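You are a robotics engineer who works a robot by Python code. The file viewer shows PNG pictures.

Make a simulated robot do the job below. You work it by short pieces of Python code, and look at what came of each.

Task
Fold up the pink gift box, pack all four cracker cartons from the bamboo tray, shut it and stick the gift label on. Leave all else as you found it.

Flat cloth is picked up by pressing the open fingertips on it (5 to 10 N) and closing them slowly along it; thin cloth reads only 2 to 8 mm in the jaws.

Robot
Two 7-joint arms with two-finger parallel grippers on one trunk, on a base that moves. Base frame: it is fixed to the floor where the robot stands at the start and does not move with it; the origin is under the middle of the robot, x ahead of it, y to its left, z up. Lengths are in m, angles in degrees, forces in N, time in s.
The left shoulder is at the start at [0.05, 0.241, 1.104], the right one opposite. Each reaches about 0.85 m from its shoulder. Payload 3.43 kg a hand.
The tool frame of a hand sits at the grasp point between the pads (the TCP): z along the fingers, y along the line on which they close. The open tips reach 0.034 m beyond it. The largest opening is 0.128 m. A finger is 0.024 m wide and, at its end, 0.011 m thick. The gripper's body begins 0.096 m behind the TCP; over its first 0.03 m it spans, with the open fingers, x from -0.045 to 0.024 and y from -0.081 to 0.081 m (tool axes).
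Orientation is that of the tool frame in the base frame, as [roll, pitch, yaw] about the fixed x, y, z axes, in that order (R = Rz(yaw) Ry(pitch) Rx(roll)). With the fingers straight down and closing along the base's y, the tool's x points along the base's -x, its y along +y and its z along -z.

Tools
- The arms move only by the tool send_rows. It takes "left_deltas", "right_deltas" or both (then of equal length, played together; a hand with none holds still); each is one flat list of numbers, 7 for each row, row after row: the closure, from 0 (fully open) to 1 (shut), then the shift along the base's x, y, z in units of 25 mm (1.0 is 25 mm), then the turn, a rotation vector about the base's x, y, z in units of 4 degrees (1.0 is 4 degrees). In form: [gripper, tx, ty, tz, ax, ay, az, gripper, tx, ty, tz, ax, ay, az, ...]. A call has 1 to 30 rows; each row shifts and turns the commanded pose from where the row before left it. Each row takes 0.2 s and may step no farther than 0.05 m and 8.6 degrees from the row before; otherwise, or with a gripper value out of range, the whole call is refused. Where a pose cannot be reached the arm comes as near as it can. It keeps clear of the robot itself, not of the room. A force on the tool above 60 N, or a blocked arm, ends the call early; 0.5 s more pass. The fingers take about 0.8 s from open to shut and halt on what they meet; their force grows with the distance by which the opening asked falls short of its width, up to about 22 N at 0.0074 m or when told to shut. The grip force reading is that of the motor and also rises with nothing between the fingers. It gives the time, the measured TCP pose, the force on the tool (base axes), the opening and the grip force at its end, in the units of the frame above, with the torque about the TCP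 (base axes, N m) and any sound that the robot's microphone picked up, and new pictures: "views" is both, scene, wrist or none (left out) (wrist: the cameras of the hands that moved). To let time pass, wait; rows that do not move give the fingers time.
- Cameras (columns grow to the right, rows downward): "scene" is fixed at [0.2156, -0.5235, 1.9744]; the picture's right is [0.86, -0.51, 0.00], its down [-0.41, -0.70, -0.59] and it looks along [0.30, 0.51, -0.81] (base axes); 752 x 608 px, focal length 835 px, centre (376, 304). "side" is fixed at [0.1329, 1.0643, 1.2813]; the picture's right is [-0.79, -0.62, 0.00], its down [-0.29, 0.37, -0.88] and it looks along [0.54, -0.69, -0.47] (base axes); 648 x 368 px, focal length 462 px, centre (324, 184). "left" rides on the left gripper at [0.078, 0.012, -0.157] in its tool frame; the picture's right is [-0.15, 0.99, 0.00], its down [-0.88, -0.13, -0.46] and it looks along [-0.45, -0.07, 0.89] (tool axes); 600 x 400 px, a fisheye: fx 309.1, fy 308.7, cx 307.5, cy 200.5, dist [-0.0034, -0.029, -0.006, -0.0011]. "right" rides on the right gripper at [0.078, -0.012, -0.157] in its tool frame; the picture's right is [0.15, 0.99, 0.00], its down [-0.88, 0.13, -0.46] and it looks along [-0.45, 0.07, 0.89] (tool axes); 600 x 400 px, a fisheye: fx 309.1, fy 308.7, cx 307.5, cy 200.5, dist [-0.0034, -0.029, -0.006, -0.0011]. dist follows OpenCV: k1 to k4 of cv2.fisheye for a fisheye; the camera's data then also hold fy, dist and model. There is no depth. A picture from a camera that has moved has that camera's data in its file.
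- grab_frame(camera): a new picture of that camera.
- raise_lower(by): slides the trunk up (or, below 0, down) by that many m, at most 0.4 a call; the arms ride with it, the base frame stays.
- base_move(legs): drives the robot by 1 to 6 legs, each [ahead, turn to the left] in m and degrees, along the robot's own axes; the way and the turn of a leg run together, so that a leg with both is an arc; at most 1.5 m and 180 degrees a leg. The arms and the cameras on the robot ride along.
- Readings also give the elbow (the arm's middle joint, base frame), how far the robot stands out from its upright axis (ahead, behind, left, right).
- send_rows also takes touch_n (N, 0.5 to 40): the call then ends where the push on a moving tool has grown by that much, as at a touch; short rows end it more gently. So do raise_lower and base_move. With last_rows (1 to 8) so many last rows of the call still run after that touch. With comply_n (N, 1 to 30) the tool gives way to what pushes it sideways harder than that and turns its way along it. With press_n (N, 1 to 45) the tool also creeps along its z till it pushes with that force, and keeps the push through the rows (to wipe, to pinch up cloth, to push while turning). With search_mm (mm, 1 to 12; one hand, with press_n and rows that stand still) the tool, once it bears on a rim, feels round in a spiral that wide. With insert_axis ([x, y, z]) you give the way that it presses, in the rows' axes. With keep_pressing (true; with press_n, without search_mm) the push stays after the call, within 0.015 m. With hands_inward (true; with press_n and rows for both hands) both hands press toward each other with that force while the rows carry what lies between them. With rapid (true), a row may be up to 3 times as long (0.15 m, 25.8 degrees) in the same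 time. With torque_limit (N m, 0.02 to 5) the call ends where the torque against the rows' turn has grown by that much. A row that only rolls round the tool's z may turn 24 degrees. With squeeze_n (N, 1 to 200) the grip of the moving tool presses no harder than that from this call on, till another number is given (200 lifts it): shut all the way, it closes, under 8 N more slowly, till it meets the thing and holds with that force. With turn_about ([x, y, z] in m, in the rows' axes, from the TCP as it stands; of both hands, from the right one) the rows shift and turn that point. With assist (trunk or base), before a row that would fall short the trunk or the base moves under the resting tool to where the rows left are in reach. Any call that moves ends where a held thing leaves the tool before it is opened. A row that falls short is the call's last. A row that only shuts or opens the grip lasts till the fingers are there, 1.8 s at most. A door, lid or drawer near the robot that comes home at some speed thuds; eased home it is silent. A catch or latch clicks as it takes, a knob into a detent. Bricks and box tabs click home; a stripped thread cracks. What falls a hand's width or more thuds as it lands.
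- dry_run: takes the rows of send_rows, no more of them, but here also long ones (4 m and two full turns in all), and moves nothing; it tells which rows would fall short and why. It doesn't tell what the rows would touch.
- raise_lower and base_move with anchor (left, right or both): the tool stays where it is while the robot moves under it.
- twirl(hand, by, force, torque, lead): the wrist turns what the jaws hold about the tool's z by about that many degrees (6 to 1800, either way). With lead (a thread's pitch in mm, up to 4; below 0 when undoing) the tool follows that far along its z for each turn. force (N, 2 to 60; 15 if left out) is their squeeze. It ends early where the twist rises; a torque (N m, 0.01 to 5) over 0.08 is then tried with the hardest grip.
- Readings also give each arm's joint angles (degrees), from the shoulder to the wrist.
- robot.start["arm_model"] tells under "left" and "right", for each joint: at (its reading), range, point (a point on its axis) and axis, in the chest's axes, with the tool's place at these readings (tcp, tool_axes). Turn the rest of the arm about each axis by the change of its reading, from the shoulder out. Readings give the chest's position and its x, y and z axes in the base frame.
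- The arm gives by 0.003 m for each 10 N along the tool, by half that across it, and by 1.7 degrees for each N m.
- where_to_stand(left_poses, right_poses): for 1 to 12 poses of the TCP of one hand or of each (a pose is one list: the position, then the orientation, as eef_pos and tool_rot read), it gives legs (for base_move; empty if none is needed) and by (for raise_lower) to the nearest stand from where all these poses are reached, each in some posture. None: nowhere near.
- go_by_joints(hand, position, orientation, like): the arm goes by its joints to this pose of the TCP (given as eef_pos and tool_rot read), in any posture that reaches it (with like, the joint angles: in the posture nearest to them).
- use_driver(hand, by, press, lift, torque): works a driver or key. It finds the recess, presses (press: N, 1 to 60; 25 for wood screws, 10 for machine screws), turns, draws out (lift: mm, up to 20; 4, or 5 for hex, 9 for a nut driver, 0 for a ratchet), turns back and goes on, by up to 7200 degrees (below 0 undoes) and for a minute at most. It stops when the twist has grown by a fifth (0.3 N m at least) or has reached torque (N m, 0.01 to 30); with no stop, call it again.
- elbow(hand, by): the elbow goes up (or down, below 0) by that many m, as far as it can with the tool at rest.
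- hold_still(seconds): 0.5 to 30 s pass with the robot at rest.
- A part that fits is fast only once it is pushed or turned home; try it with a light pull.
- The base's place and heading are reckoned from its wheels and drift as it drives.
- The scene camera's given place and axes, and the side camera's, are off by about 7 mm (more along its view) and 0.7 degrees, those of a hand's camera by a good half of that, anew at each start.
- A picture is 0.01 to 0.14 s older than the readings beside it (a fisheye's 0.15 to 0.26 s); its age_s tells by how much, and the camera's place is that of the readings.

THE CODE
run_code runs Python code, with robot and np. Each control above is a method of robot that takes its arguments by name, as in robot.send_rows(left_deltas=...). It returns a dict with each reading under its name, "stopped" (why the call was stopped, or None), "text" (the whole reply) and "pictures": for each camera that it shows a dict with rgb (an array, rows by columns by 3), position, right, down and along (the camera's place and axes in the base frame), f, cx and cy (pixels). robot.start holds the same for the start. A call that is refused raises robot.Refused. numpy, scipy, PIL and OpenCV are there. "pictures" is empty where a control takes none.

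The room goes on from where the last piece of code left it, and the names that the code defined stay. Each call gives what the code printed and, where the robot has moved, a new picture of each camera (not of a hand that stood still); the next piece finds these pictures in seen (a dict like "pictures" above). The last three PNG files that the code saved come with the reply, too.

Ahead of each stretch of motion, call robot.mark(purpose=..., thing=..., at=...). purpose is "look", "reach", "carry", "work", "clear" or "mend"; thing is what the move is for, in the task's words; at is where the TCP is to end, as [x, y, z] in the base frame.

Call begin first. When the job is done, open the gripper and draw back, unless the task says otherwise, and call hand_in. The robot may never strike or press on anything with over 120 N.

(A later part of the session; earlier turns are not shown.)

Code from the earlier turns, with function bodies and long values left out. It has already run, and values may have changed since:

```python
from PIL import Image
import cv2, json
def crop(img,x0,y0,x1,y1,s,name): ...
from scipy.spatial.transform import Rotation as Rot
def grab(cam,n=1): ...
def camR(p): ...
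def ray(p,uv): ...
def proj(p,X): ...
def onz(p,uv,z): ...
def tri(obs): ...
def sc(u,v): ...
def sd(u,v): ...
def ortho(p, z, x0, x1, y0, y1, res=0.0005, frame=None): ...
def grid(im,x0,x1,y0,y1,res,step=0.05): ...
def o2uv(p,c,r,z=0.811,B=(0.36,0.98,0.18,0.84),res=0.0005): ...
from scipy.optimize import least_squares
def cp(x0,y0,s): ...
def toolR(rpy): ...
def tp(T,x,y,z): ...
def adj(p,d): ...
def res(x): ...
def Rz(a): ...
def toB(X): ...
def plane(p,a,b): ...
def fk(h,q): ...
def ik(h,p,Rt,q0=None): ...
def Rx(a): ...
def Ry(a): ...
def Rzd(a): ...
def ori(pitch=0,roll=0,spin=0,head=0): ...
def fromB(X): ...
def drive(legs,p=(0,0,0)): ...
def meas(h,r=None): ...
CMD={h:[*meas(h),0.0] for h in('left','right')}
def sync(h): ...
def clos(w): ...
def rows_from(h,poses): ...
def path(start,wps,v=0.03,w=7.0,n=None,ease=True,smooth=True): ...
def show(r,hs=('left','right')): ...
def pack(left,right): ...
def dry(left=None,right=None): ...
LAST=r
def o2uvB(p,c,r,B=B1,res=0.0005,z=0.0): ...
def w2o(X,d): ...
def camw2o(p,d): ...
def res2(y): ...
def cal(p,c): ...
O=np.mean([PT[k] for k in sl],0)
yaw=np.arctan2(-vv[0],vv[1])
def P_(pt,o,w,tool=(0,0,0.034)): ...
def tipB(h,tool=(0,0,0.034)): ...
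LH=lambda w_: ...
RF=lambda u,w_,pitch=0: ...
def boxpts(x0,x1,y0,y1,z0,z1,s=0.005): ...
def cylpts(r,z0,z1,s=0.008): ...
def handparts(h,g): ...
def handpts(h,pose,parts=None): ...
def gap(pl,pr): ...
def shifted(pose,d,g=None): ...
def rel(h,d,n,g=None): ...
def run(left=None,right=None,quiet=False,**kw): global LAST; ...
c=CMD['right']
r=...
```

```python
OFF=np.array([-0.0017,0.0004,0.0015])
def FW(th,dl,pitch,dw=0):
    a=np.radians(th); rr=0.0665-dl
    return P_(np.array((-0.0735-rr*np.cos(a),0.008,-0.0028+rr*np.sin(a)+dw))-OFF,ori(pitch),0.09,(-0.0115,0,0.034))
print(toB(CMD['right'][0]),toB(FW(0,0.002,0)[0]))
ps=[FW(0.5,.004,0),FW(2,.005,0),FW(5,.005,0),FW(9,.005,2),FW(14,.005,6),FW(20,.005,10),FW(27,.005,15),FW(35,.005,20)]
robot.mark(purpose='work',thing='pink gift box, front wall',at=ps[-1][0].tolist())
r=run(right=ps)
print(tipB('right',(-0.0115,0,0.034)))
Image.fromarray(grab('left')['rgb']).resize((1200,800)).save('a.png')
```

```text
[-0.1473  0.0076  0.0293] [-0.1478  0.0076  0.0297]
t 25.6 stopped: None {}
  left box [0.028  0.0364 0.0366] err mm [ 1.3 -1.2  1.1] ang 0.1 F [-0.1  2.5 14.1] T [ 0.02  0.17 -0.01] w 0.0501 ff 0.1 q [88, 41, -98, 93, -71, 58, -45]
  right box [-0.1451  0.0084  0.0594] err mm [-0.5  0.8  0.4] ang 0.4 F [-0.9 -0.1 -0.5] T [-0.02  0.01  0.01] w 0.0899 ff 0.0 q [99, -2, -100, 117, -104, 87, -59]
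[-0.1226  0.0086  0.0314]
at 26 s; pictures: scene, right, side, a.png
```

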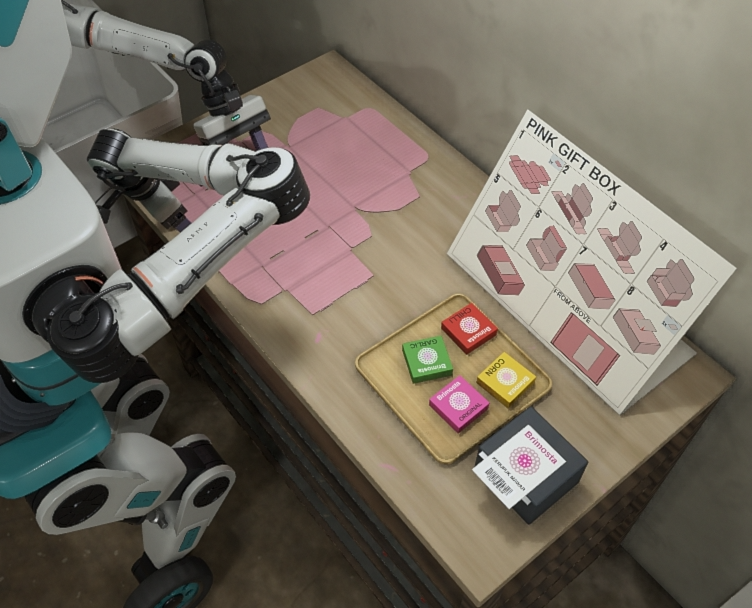

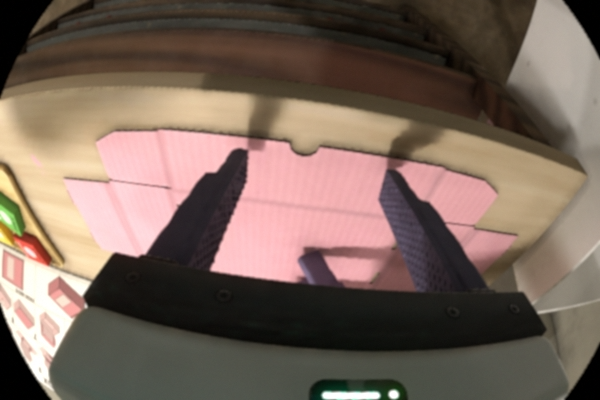

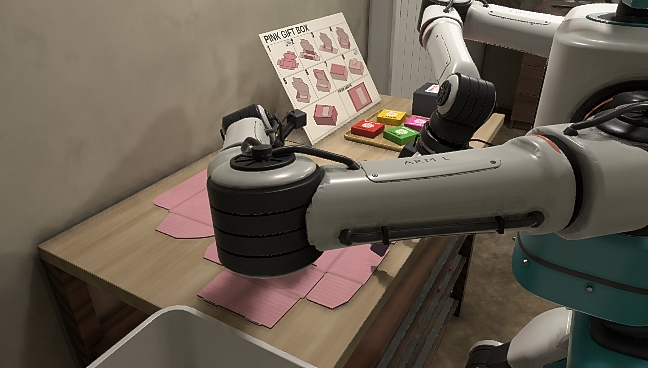

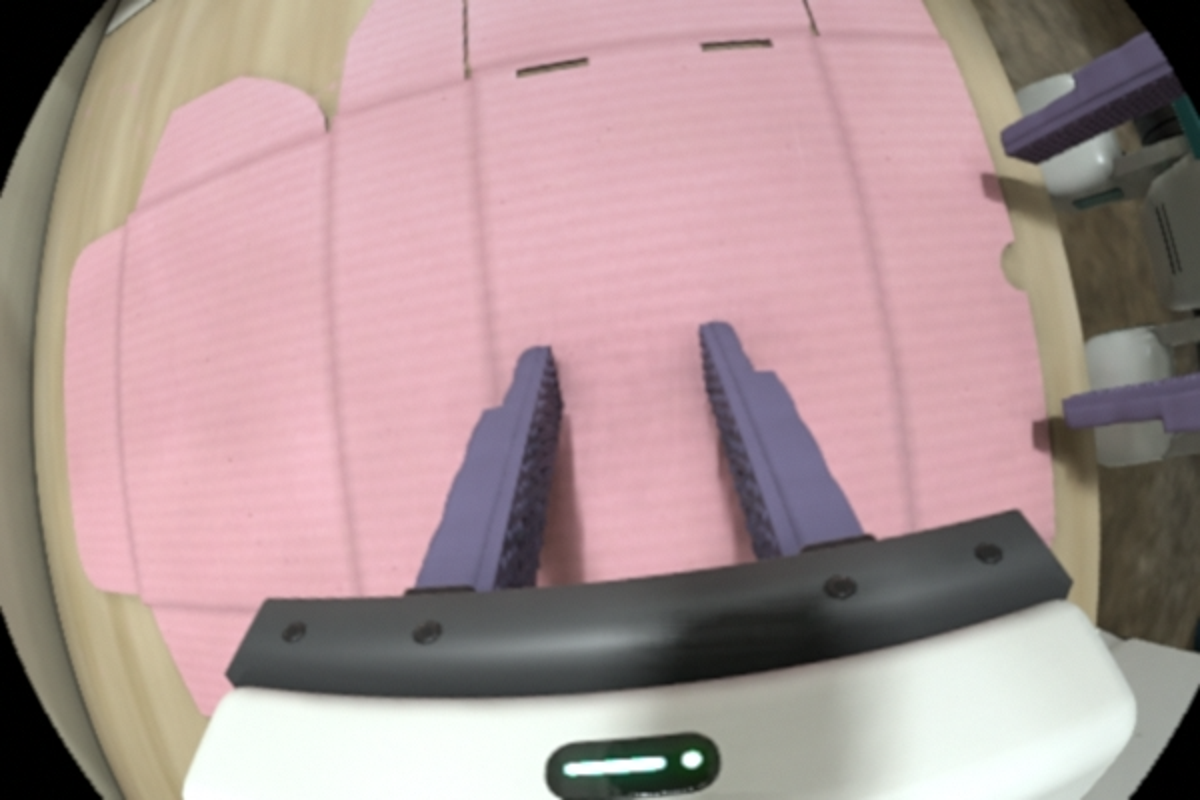

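```python
# panel model in flat coordinates (u,v); hinge = (point, axis) with +angle folding up
UF,UB,UL,UT,UE=-0.0745,0.0745,0.1425,0.2865,0.350
VS,VS2,VS3,VI,VE,VT,VD=0.116,0.1835,0.1915,0.257,0.1125,0.1825,0.105
PAN={'base':(None,None,None,[(UF,-VS),(UB,-VS),(UB,VS),(UF,VS)]),
'F':('base',(UF,0),(0,1,0),[(UF,-VE),(UF,VE),(-0.142,VE),(-0.142,0.011),(-0.131,0),(-0.142,-0.011),(-0.142,-VE)]),
'B':('base',(UB,0),(0,-1,0),[(UB,-VE),(UB,VE),(UL,VE),(UL,-VE)]),
'lid':('B',(UL,0),(0,-1,0),[(UL,-VD),(UL,VD),(UT,VD),(UT,-VD)]),
'tuck':('lid',(UT,0),(0,-1,0),[(UT,-.099),(UT,.099),(UE-.015,.099),(UE-.004,.094),(UE,.083),(UE,-.083),(UE-.004,-.094),(UE-.015,-.099)])}
for s,n in((1,'L'),(-1,'R')):
    ax=(s,0,0)
    PAN['eF'+n]=('F',(0,s*VE),ax,[(-0.0765,s*VE),(-0.0765,s*VT),(-0.124,s*VT),(-0.137,s*.157),(-0.140,s*VE)])
    PAN['eB'+n]=('B',(0,s*VE),ax,[(0.0765,s*VE),(0.0765,s*VT),(0.124,s*VT),(0.137,s*.157),(0.140,s*VE)])
    PAN['S'+n]=('base',(0,s*VS),ax,[(-.075,s*VS),(.075,s*VS),(.075,s*VS2),(-.075,s*VS2)])
    PAN['T'+n]=('S'+n,(0,s*VS2),ax,[(-.071,s*VS2),(.071,s*VS2),(.071,s*VS3),(-.071,s*VS3)])
    PAN['I'+n]=('T'+n,(0,s*VS3),ax,[(-.071,s*VS3),(.071,s*VS3),(.068,s*VI),(-.068,s*VI)])
    PAN['d'+n]=('lid',(0,s*VD),ax,[(.1445,s*VD),(.147,s*.118),(.158,s*.133),(.178,s*.149),(.204,s*.1637),(.259,s*.1637),(.281,s*VD)])
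def ptf(n,A):
    par,p,ax,_=PAN[n]
    if par is None: return np.eye(3),np.zeros(3)
    R0_,t0=ptf(par,A); Ri=Rot.from_rotvec(np.array(ax,float)*np.radians(A.get(n,0))).as_matrix(); p=np.array([*p,0.])
    return R0_@Ri,t0+R0_@(p-Ri@p)
def pp(n,A,uv):
    Rm,t=ptf(n,A); uv=np.atleast_2d(np.array(uv,float))
    if uv.shape[1]==2: uv=np.c_[uv,np.zeros(len(uv))]
    return uv@Rm.T+t
SLOTS=[[(a*0.024,b*0.1093),(a*0.0543,b*0.1093)] for a in(1,-1) for b in(1,-1)]
def overlay(p,c,A,name,box=None,s=2,col=(0,0,255),only=None):
    q=cal(p,c); im=p['rgb']; x0,y0,x1,y1=box or (0,0,im.shape[1],im.shape[0])
    im=np.array(Image.fromarray(im[y0:y1,x0:x1]).resize(((x1-x0)*s,(y1-y0)*s),Image.LANCZOS))
    def line(X):
        t=np.linspace(0,1,12)[:,None]
        for a,b in zip(X,X[1:]):
            W=fromB(a+(b-a)*t)
            if ((W-q['position'])@q['along']).min()<0.01: continue
            uv=(proj(q,W)-[x0,y0]+.5)*s-.5
            cv2.polylines(im,[np.int32(uv*8)],False,col,1,cv2.LINE_AA,3)
    if A is not None:
        for n in PAN:
            if only and n not in only: continue
            X=pp(n,A,PAN[n][3]); line(np.vstack([X,X[:1]]))
        for sl_ in SLOTS: line(pp('base',A,sl_))
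    Image.fromarray(im).save(name)
Lq=grab('left',3); Rq=grab('right',3); Sq=grab('scene',3)
overlay(Lq,'left',{},'a.png',(0,0,600,330),2); overlay(Rq,'right',{},'b.png',(40,90,560,300),3); overlay(Sq,'scene',{},'c.png',(140,90,440,330),4)
```

```text
at 26 s; pictures: a.png, b.png, c.png
```

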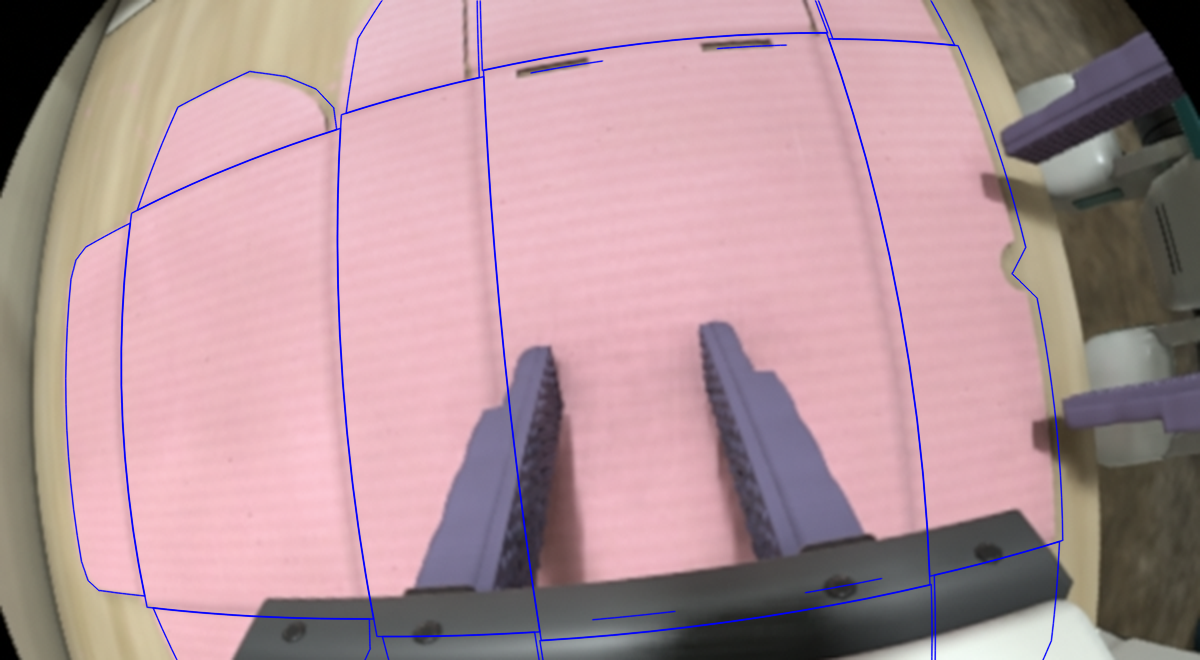

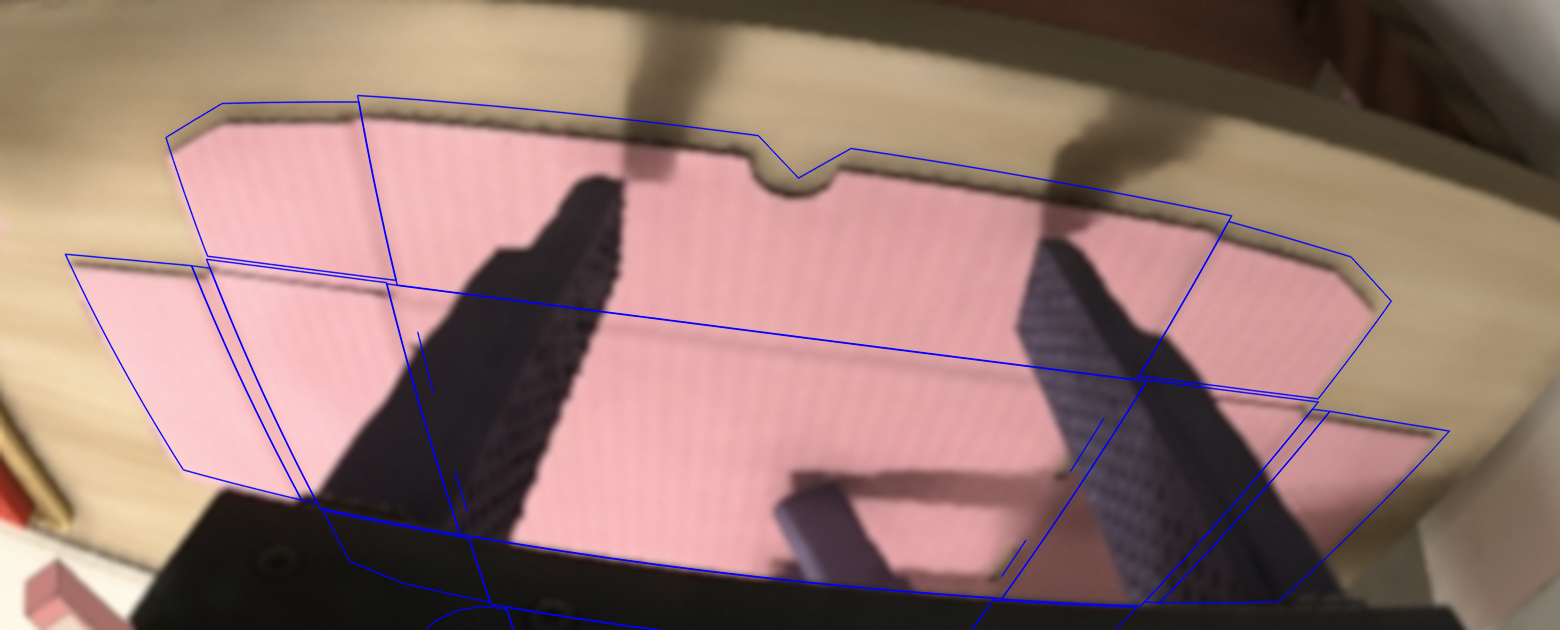

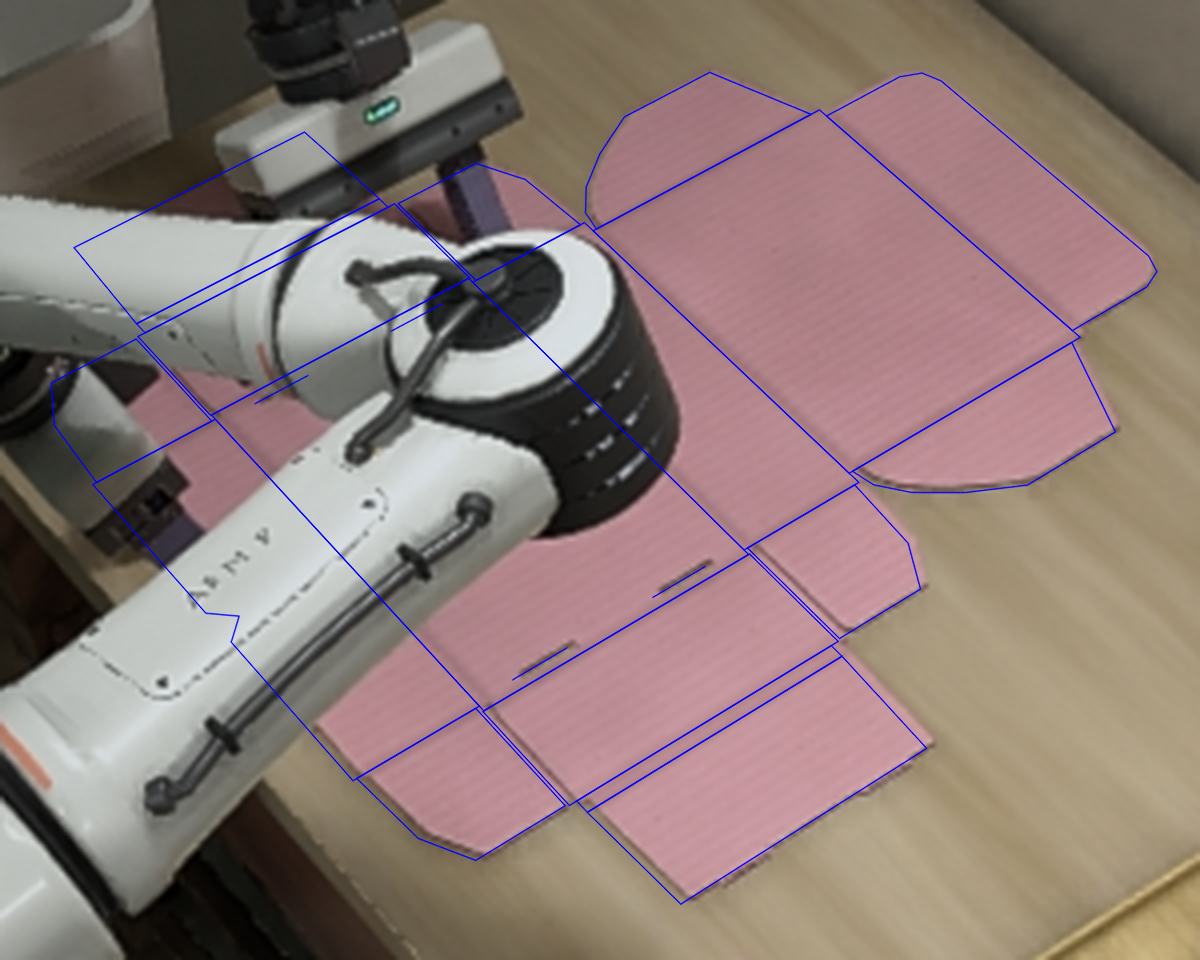

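```python
def fit(obs,A0,free=(),pose=True,apply=True,dz=False):
    """obs: (pic,cam,panel,(u,v),pixel). Fits the box pose and the free crease angles."""
    global O,yaw
    cs=[cal(p,c) for p,c,*_ in obs]; O0,y0=O.copy(),yaw
    def f(x):
        A=dict(A0); A.update(zip(free,x[4:])); r=[]
        for q,(p,c,n,uv,px) in zip(cs,obs):
            X=pp(n,A,uv)[0]@Rz(y0+x[2]).T+O0+Rz(y0)@[x[0],x[1],x[3]]
            r+=list(proj(q,X)[0]-px)
        k=20 if pose else 1e5
        return np.r_[r,x[0]*k,x[1]*k,x[2]*k*.1,x[3]*(300 if dz else 1e5),(x[4:]-[A0.get(n,0) for n in free])*0.005]
    s=least_squares(f,np.r_[0,0,0,0,[A0.get(n,0) for n in free]],x_scale=np.r_[.001,.001,.01,.001,np.ones(len(free))]); x=s.x
    A=dict(A0); A.update(zip(free,x[4:].round(1)))
    print('shift mm',(x[[0,1,3]]*1000).round(1),'turn',np.degrees(x[2]).round(2),{k:float(A[k]) for k in free},'res',f(x)[:2*len(obs)].reshape(-1,2).round(1).tolist())
    if apply: O=O0+Rz(y0)@[x[0],x[1],0]; yaw=y0+x[2]
    return A
a=cp(0,0,2); b=cp(40,90,3)
A=fit([(Lq,'left','base',(0.0543,-.1093),a(517,74)),(Lq,'left','base',(0.024,-.1093),a(588,61)),(Lq,'left','base',(-0.024,-.1093),a(702,46)),(Lq,'left','base',(-0.0543,-.1093),a(772,43)),
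 (Rq,'right','F',(-0.131,0),b(794,196)),(Rq,'right','eFR',(-0.124,-VT),b(170,152)),(Rq,'right','eFL',(-0.124,VT),b(1378,312)),(Rq,'right','base',(-0.076,-.114),b(388,293))],{},free=())
# right hand: closing along u, camera to the left; the near finger's pad does the work
oP=lambda pitch:ori(pitch,0,-90)
print(oP(0).round(2))
def PADF(u,w_,pitch,op,v=0.026):
    s=-np.sign(oP(0)[0,1]); return P_((u,v,w_),oP(pitch),op,(0,s*op/2,0.034))
pr=path(CMD['right'],[PADF(-0.150,0.02,4,0.07),PADF(-0.147,0.004,2,0.07)],v=0.02,w=8)
arc=[PADF(-0.0735-0.06*np.cos(np.radians(t)),0.06*np.sin(np.radians(t))-.003,p_,op) for t,p_,op in((0,2,.07),(15,2,.07),(30,5,.06),(45,12,.05),(60,20,.04))]+[PADF(-0.075,0.045,25,.04),PADF(-0.05,0.04,25,.05)]
print(len(pr),gap(None,pr),gap(None,arc)); r=dry(None,pr+arc)
```

```text
shift mm [ 5.8 -1.1 -0. ] turn -0.03 {} res [[-0.2, -0.4], [0.1, -0.2], [0.3, 0.7], [0.3, 0.1], [-1.0, -0.1], [-0.6, 0.2], [0.4, 0.5], [1.3, 0.3]]
[[-0.  1.  0.]
 [ 1.  0.  0.]
 [ 0.  0. -1.]]
14 [100, 94, 84, 73, 63, 55, 50, 47, 43, 36, 29, 25, 20, 15] [12, 18, 27, 34, 35, 9, 2]
every row is in reach
at 26 s; pictures: scene, side
```

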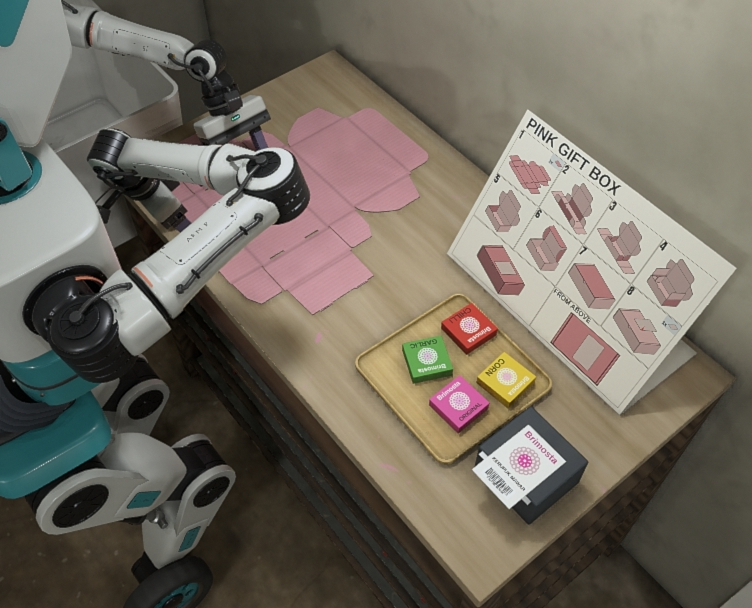

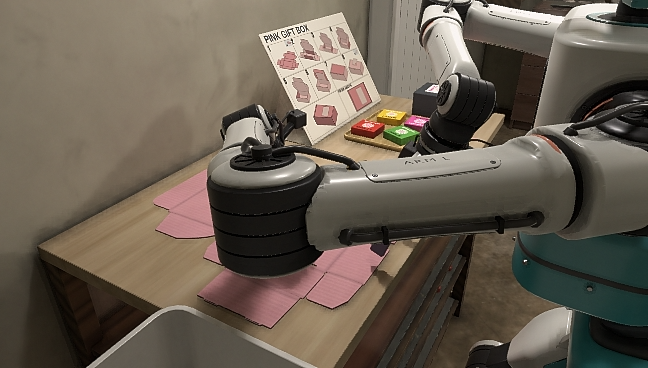

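```python
O=O+Rz(yaw)@[-0.0012,0.0005,0]
oP=lambda pitch:ori(pitch,0,90)
pr=path(CMD['right'],[PADF(-0.150,0.02,4,0.07),PADF(-0.147,0.004,2,0.07)],v=0.02,w=8)
arc=[PADF(-0.0735-0.06*np.cos(np.radians(t)),0.06*np.sin(np.radians(t))-.003,p_,op) for t,p_,op in((0,2,.07),(15,2,.07),(30,5,.06),(45,12,.05),(60,20,.04))]+[PADF(-0.075,0.045,25,.04),PADF(-0.05,0.04,30,.05)]
print(len(pr),gap(None,pr),gap(None,arc)); r=dry(None,pr+arc)
chest=lambda:(np.array(LAST['chest position']),np.array(LAST['chest axes']))
def qpred(h,ps):
    c,Ax=chest(); q=np.array(LAST[h+'_joint angles']); out=[]
    for p,Rm,g in ps:
        q,e,a=ik(h,Ax@(p-c),Ax@Rm,q); out.append((q.round().astype(int).tolist(),round(e,1),round(a,1)))
    return out
for o in qpred('right',pr[::3]+pr[-1:]+arc[::2]): print(o)
```

```text
14 [101, 99, 98, 95, 86, 77, 69, 62, 56, 52, 42, 30, 20, 15] [12, 17, 27, 34, 36, 10, 3]
right hand would fall short: row 15, 16 (row 15: joint 7 at its end (1 is at the shoulder); short by 0.014 m and 0.0 degrees; another posture of the arm reaches the last pose; with assist the robot looks for a place from which the rows are in reach)
([99, -2, -100, 116, -104, 86, -63], np.float64(0.0), np.float64(0.0))
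([99, 1, -100, 114, -101, 82, -90], np.float64(0.0), np.float64(0.0))
([98, 2, -99, 110, -97, 79, -119], np.float64(0.0), np.float64(0.0))
([97, 1, -98, 104, -92, 80, -149], np.float64(0.0), np.float64(0.0))
([94, 0, -97, 98, -90, 83, -171], np.float64(1.1), np.float64(0.3))
([94, 0, -98, 97, -90, 82, -171], np.float64(3.1), np.float64(0.8))
([95, 0, -100, 96, -90, 80, -171], np.float64(7.6), np.float64(2.0))
([96, 0, -97, 98, -90, 83, -171], np.float64(3.9), np.float64(1.0))
([102, -2, -98, 106, -100, 85, -161], np.float64(0.0), np.float64(0.0))
([103, -2, -103, 104, -110, 83, -160], np.float64(0.0), np.float64(0.0))
at 26 s; pictures: scene, side
```

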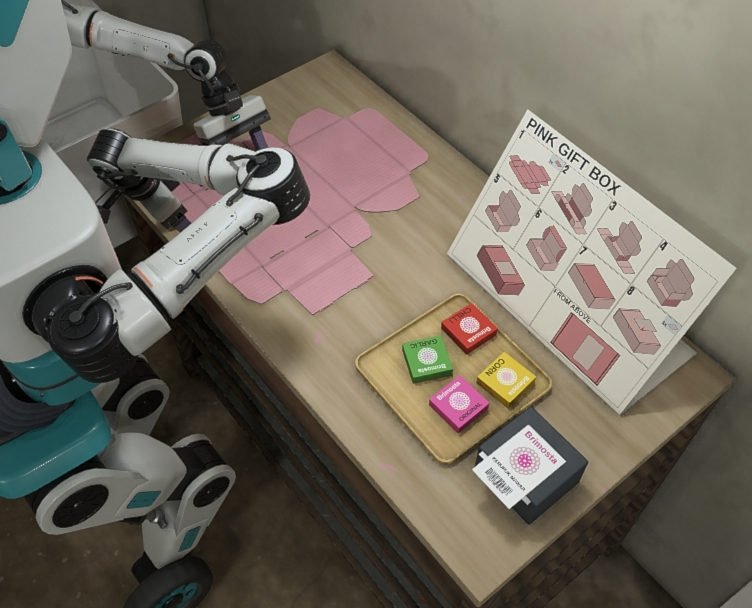

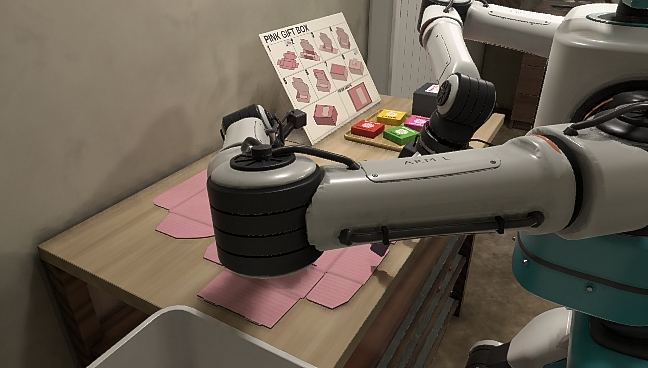

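```python
oP=lambda pitch:ori(pitch,0,-90)
OP=0.05
pr=path(CMD['right'],[PADF(-0.146,0.02,6,OP),PADF(-0.146,0.003,2.5,OP)],v=0.02,w=8)
print(gap(None,pr))
robot.mark(purpose='mend',thing='pink gift box, front wall',at=pr[-1][0].tolist())
r=run(right=pr)
padpt=lambda op:(0,-op/2,0.034)
print(tipB('right',padpt(OP)))
robot.mark(purpose='work',thing='pink gift box, hold the base down',at=CMD['left'][0].tolist())
sync('left')
r=run(left=rel('left',(-0.003,0.003,0),3)+[shifted(CMD['left'],(-0.003,0.003,0))]*2,press_n=30,keep_pressing=True,insert_axis=[0,0,-1])
print(tipB('right',padpt(OP)))
```

```text
[100, 96, 87, 76, 67, 61, 56, 54, 51, 45, 38, 34, 27, 21]
t 29.2 stopped: None {}
  left box [0.0233 0.037  0.0366] err mm [ 1.3 -1.2  1.1] ang 0.1 F [ 0.8  2.5 14.2] T [0.03 0.14 0.02] w 0.0501 ff 0.0 q [88, 41, -98, 93, -71, 58, -45]
  right box [-0.1231  0.0261  0.0399] err mm [-0.6  0.1  1.8] ang 0.4 F [-0.9 -0.2  0.2] T [-0.04 -0.    0.01] w 0.0504 ff 0.1 q [88, 0, -93, 98, -95, 88, 9]
[-0.1465  0.0259  0.0048]
t 30.4 stopped: None {}
  left box [0.0232 0.0375 0.0364] err mm [0. 0. 0.] ang 0.0 F [ 1.8  0.4 29.1] T [-0.19  0.4  -0.09] w 0.0501 ff 0.1 q [87, 42, -97, 93, -71, 57, -46]
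  right box [-0.1235  0.0258  0.04  ] err mm [-1.  -0.2  1.9] ang 0.5 F [-0.1  0.2  0.8] T [-0.05  0.02  0.01] w 0.0504 ff 0.1 q [88, 0, -93, 98, -95, 88, 9]
[-0.1468  0.0256  0.0048]
at 30 s; pictures: scene, right, side
```

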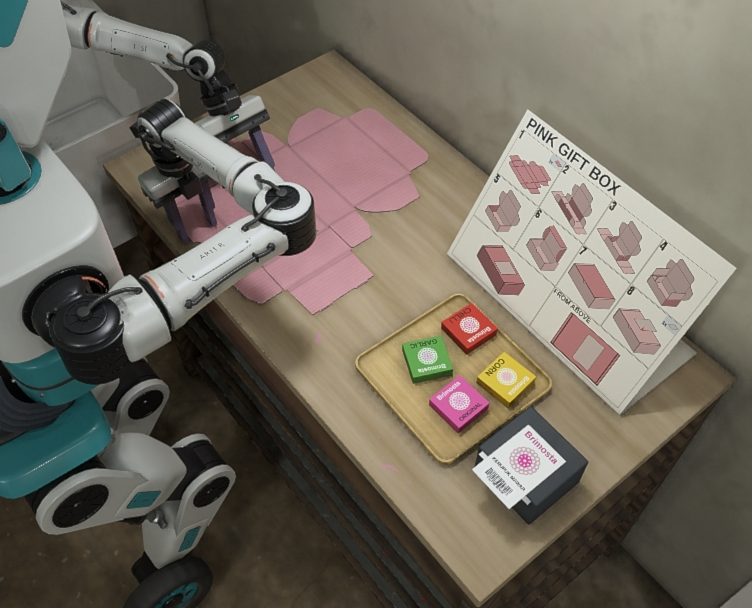

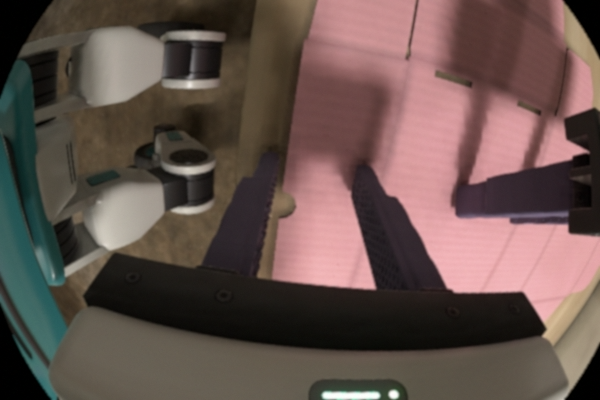

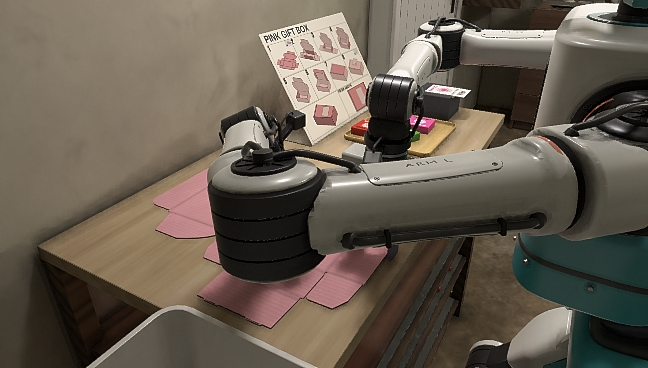

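```python
c=CMD['right']
robot.mark(purpose='reach',thing='pink gift box, front wall',at=shifted(c,(0.002,0,-0.0074))[0].tolist())
r=run(right=[shifted(c,(0.001,0,-0.004)),shifted(c,(0.002,0,-0.0068)),shifted(c,(0.002,0,-0.0074)),shifted(c,(0.002,0,-0.0074)),shifted(c,(0.002,0,-0.0074))])
print(tipB('right',padpt(OP)),r.get('right_mean force'), (Rz(yaw).T@meas('right')[1]).round(3))
crop(grab('right',3)['rgb'],220,120,420,260,6,'a.png'); crop(grab('left',3)['rgb'],400,100,600,280,6,'b.png')
```

```text
t 31.5 stopped: None {}
  left box [0.0232 0.0375 0.0364] err mm [0. 0. 0.] ang 0.0 F [ 2.4  0.7 28.5] T [-0.18  0.41 -0.09] w 0.0501 ff 0.0 q [87, 42, -97, 93, -71, 57, -46]
  right box [-0.1221  0.0259  0.0341] err mm [-1.6 -0.1  3.4] ang 0.5 F [-0.6 -0.2  5.4] T [-0.03  0.03  0.  ] w 0.0499 ff 0.0 q [87, 0, -94, 98, -96, 87, 8]
[-0.1454  0.0257 -0.0011] [-0.9, -0.56, 4.94] [[-0.006  0.999  0.049]
 [ 1.     0.006  0.   ]
 [ 0.     0.049 -0.999]]
at 32 s; pictures: scene, right, side, a.png, b.png
```

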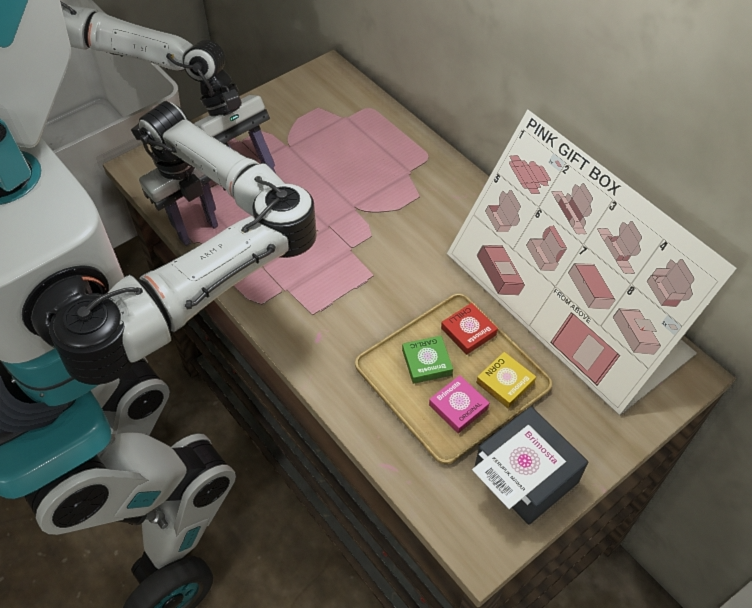

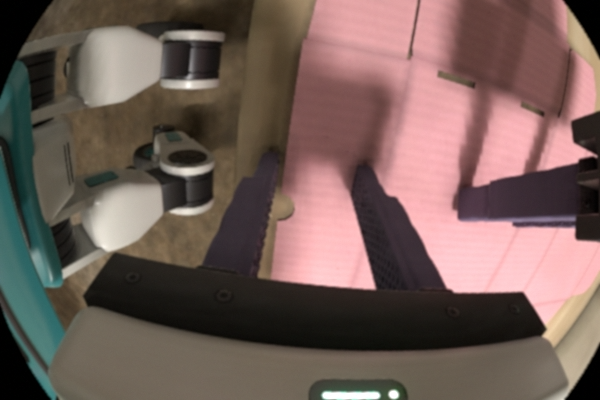

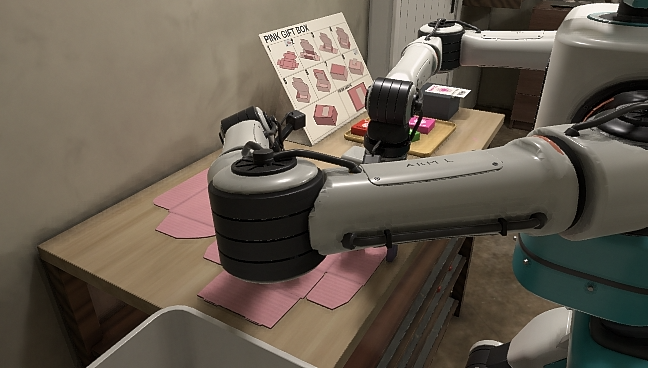

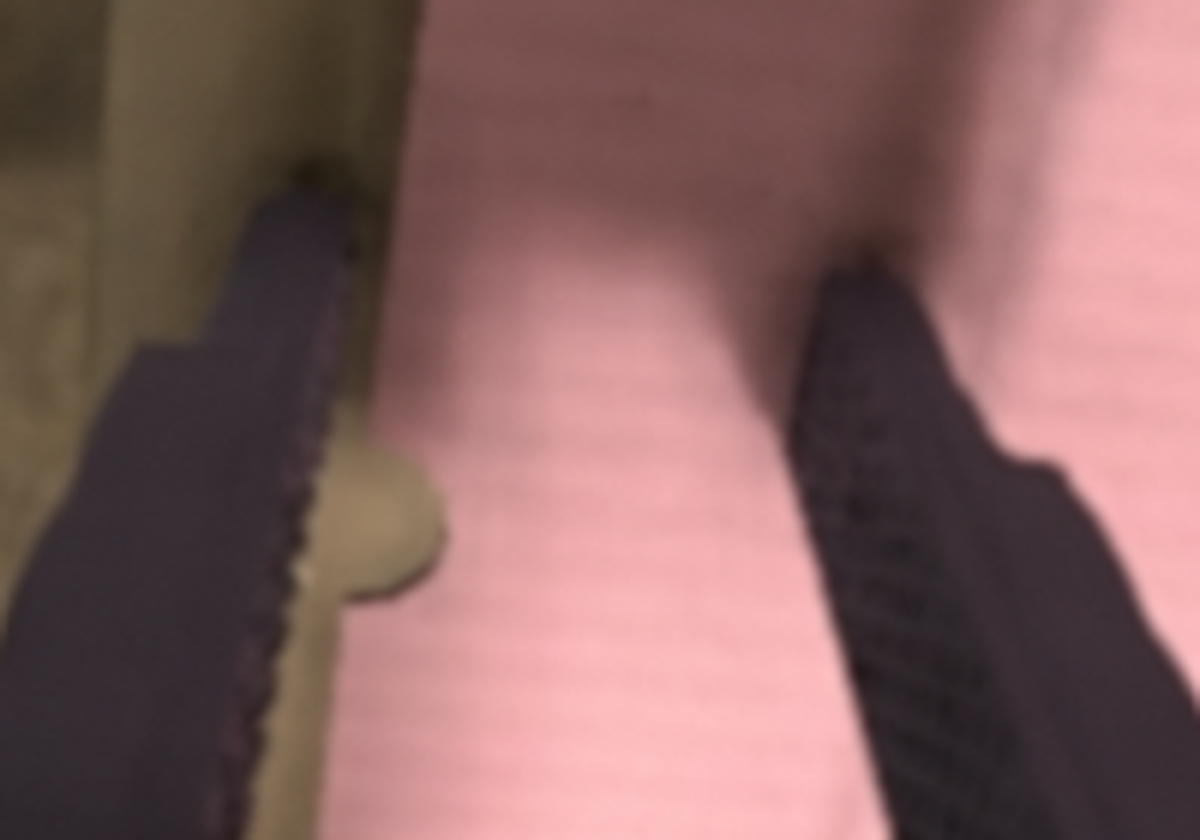

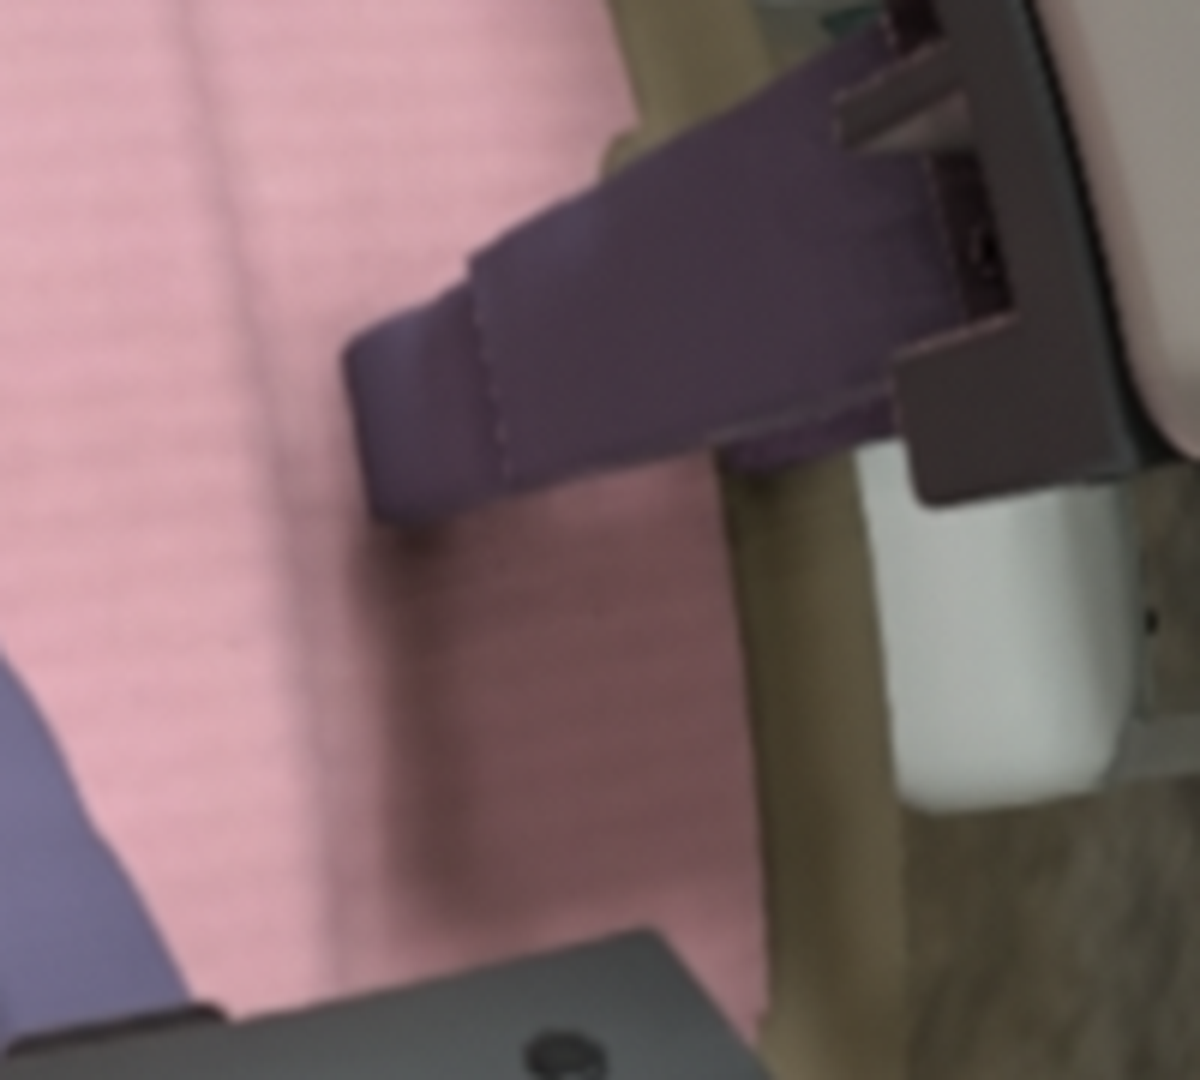

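```python
c=CMD['right']
robot.mark(purpose='work',thing='pink gift box, front wall',at=shifted(c,(0.010,0,0.001))[0].tolist())
r=run(right=[shifted(c,(0.002,0,0.001)),shifted(c,(0.005,0,0.001)),shifted(c,(0.008,0,0.001)),shifted(c,(0.010,0,0.001)),shifted(c,(0.010,0,0.001)),shifted(c,(0.010,0,0.001))])
print(tipB('right',padpt(OP)),r.get('right_mean force'),r.get('left_mean force'))
crop(grab('right',3)['rgb'],220,120,420,260,6,'a.png')
```

```text
t 32.8 stopped: None {}
  left box [0.0232 0.0375 0.0364] err mm [0. 0. 0.] ang 0.1 F [ 3.3  0.7 29.8] T [-0.23  0.43 -0.06] w 0.05 ff 0.1 q [87, 42, -97, 93, -71, 57, -47]
  right box [-0.1169  0.0276  0.0342] err mm [-6.4  1.6  2.5] ang 0.8 F [-11.3  -1.5   4. ] T [0.03 0.18 0.05] w 0.0515 ff 3.3 q [87, 0, -93, 96, -95, 88, 6]
[-0.1408  0.0272 -0.0007] [-11.2, -3.37, 4.09] [3.08, 0.5, 28.91]
at 33 s; pictures: scene, right, side, a.png
```

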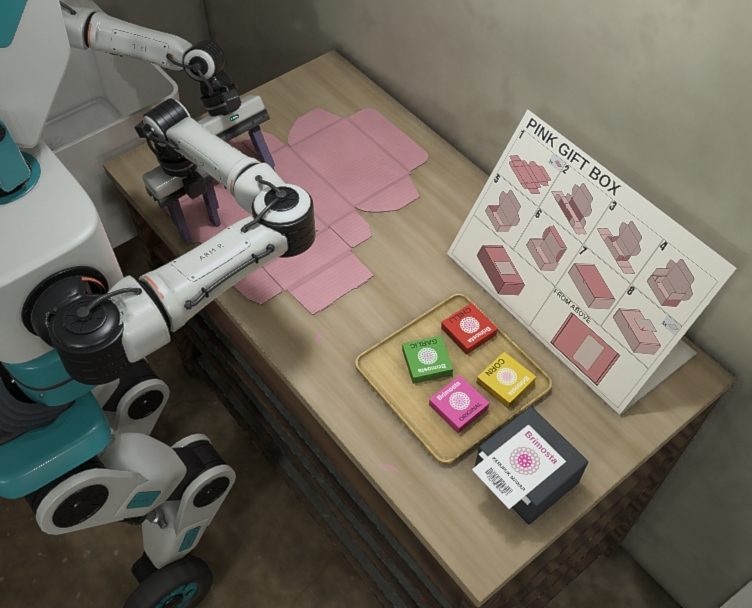

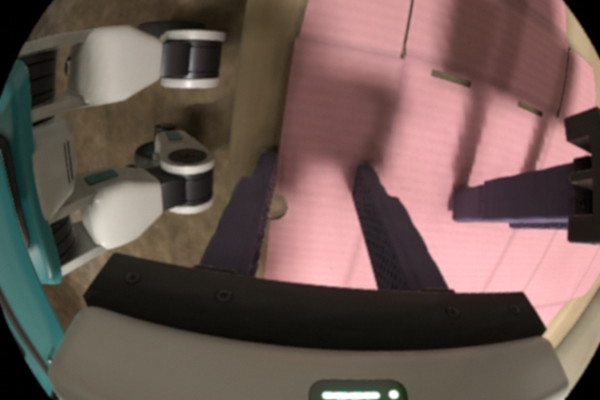

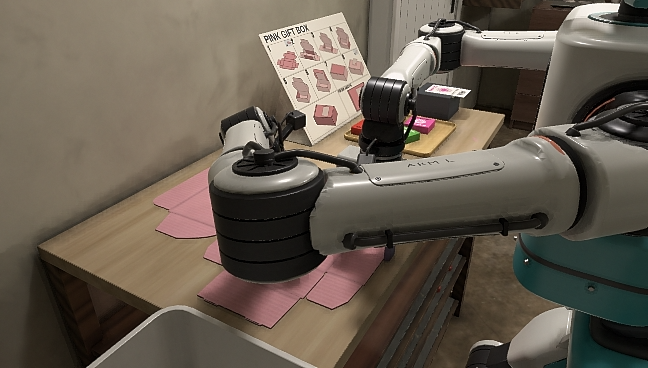

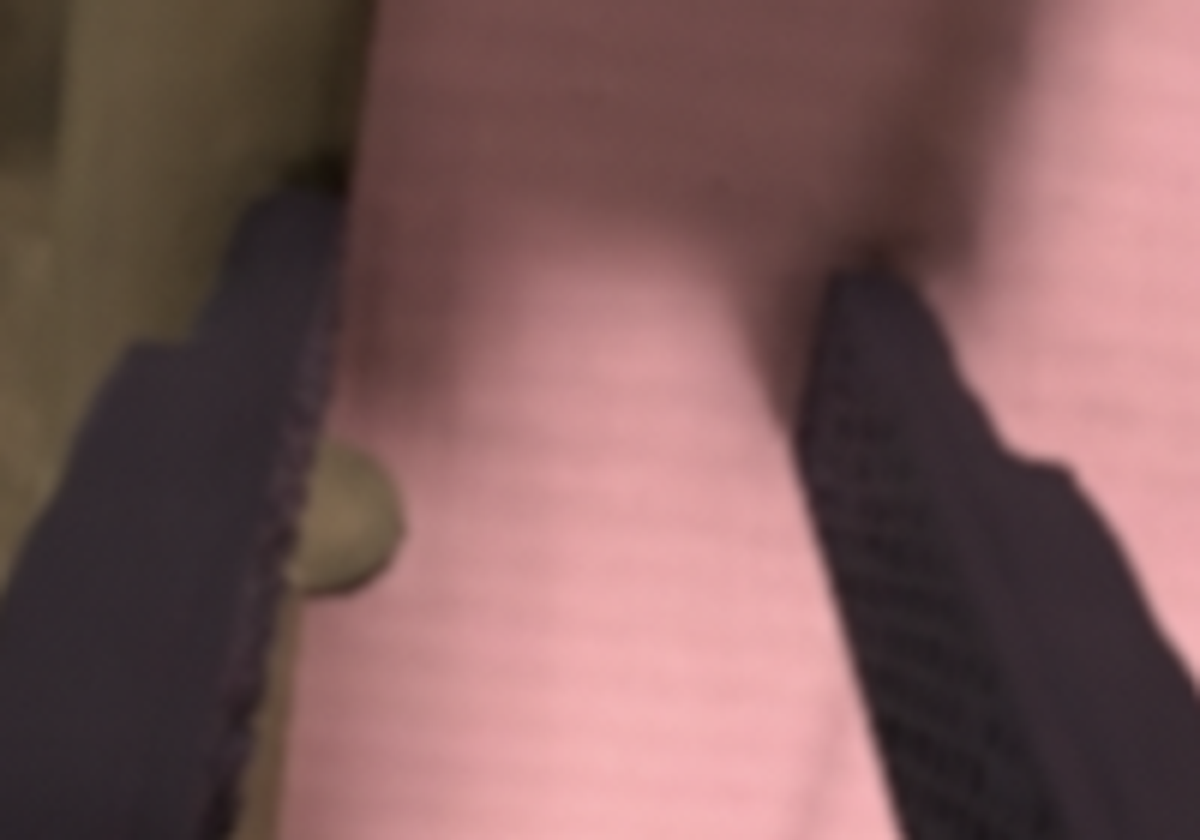

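```python
c0=tuple(CMD['right'])
def arcrel(th,extra,r_=0.0625):
    a=np.radians(th); return np.array([r_*(1-np.cos(a))+extra*np.cos(a),0,r_*np.sin(a)-extra*np.sin(a)+0.001])
ps=[shifted(c0,arcrel(t,e)) for t,e in((1,0),(3,0),(6,0),(10,.0003),(15,.0006),(20,.001),(25,.001))]
robot.mark(purpose='work',thing='pink gift box, front wall',at=ps[-1][0].tolist())
r=run(right=ps+ps[-1:]*2)
print(tipB('right',padpt(OP)),r.get('right_mean force'),r.get('left_mean force'))
Image.fromarray(grab('left')['rgb']).resize((1200,800)).save('a.png')
```

```text
t 35.5 stopped: None {}
  left box [0.0239 0.0387 0.0359] err mm [ 0.7  1.2 -0.5] ang 0.1 F [ 2.   0.9 30. ] T [-0.18  0.43 -0.07] w 0.05 ff 0.1 q [87, 42, -97, 93, -71, 57, -46]
  right box [-0.1043  0.0269  0.0583] err mm [-0.5  0.9 -0.4] ang 0.3 F [0.6 0.4 0.1] T [ 0.01  0.03 -0.04] w 0.0503 ff 0.1 q [90, 0, -91, 95, -93, 90, 5]
[-0.1277  0.0267  0.0232] [-0.26, -0.18, 0.23] [1.64, 0.76, 30.81]
at 35 s; pictures: scene, right, side, a.png
```

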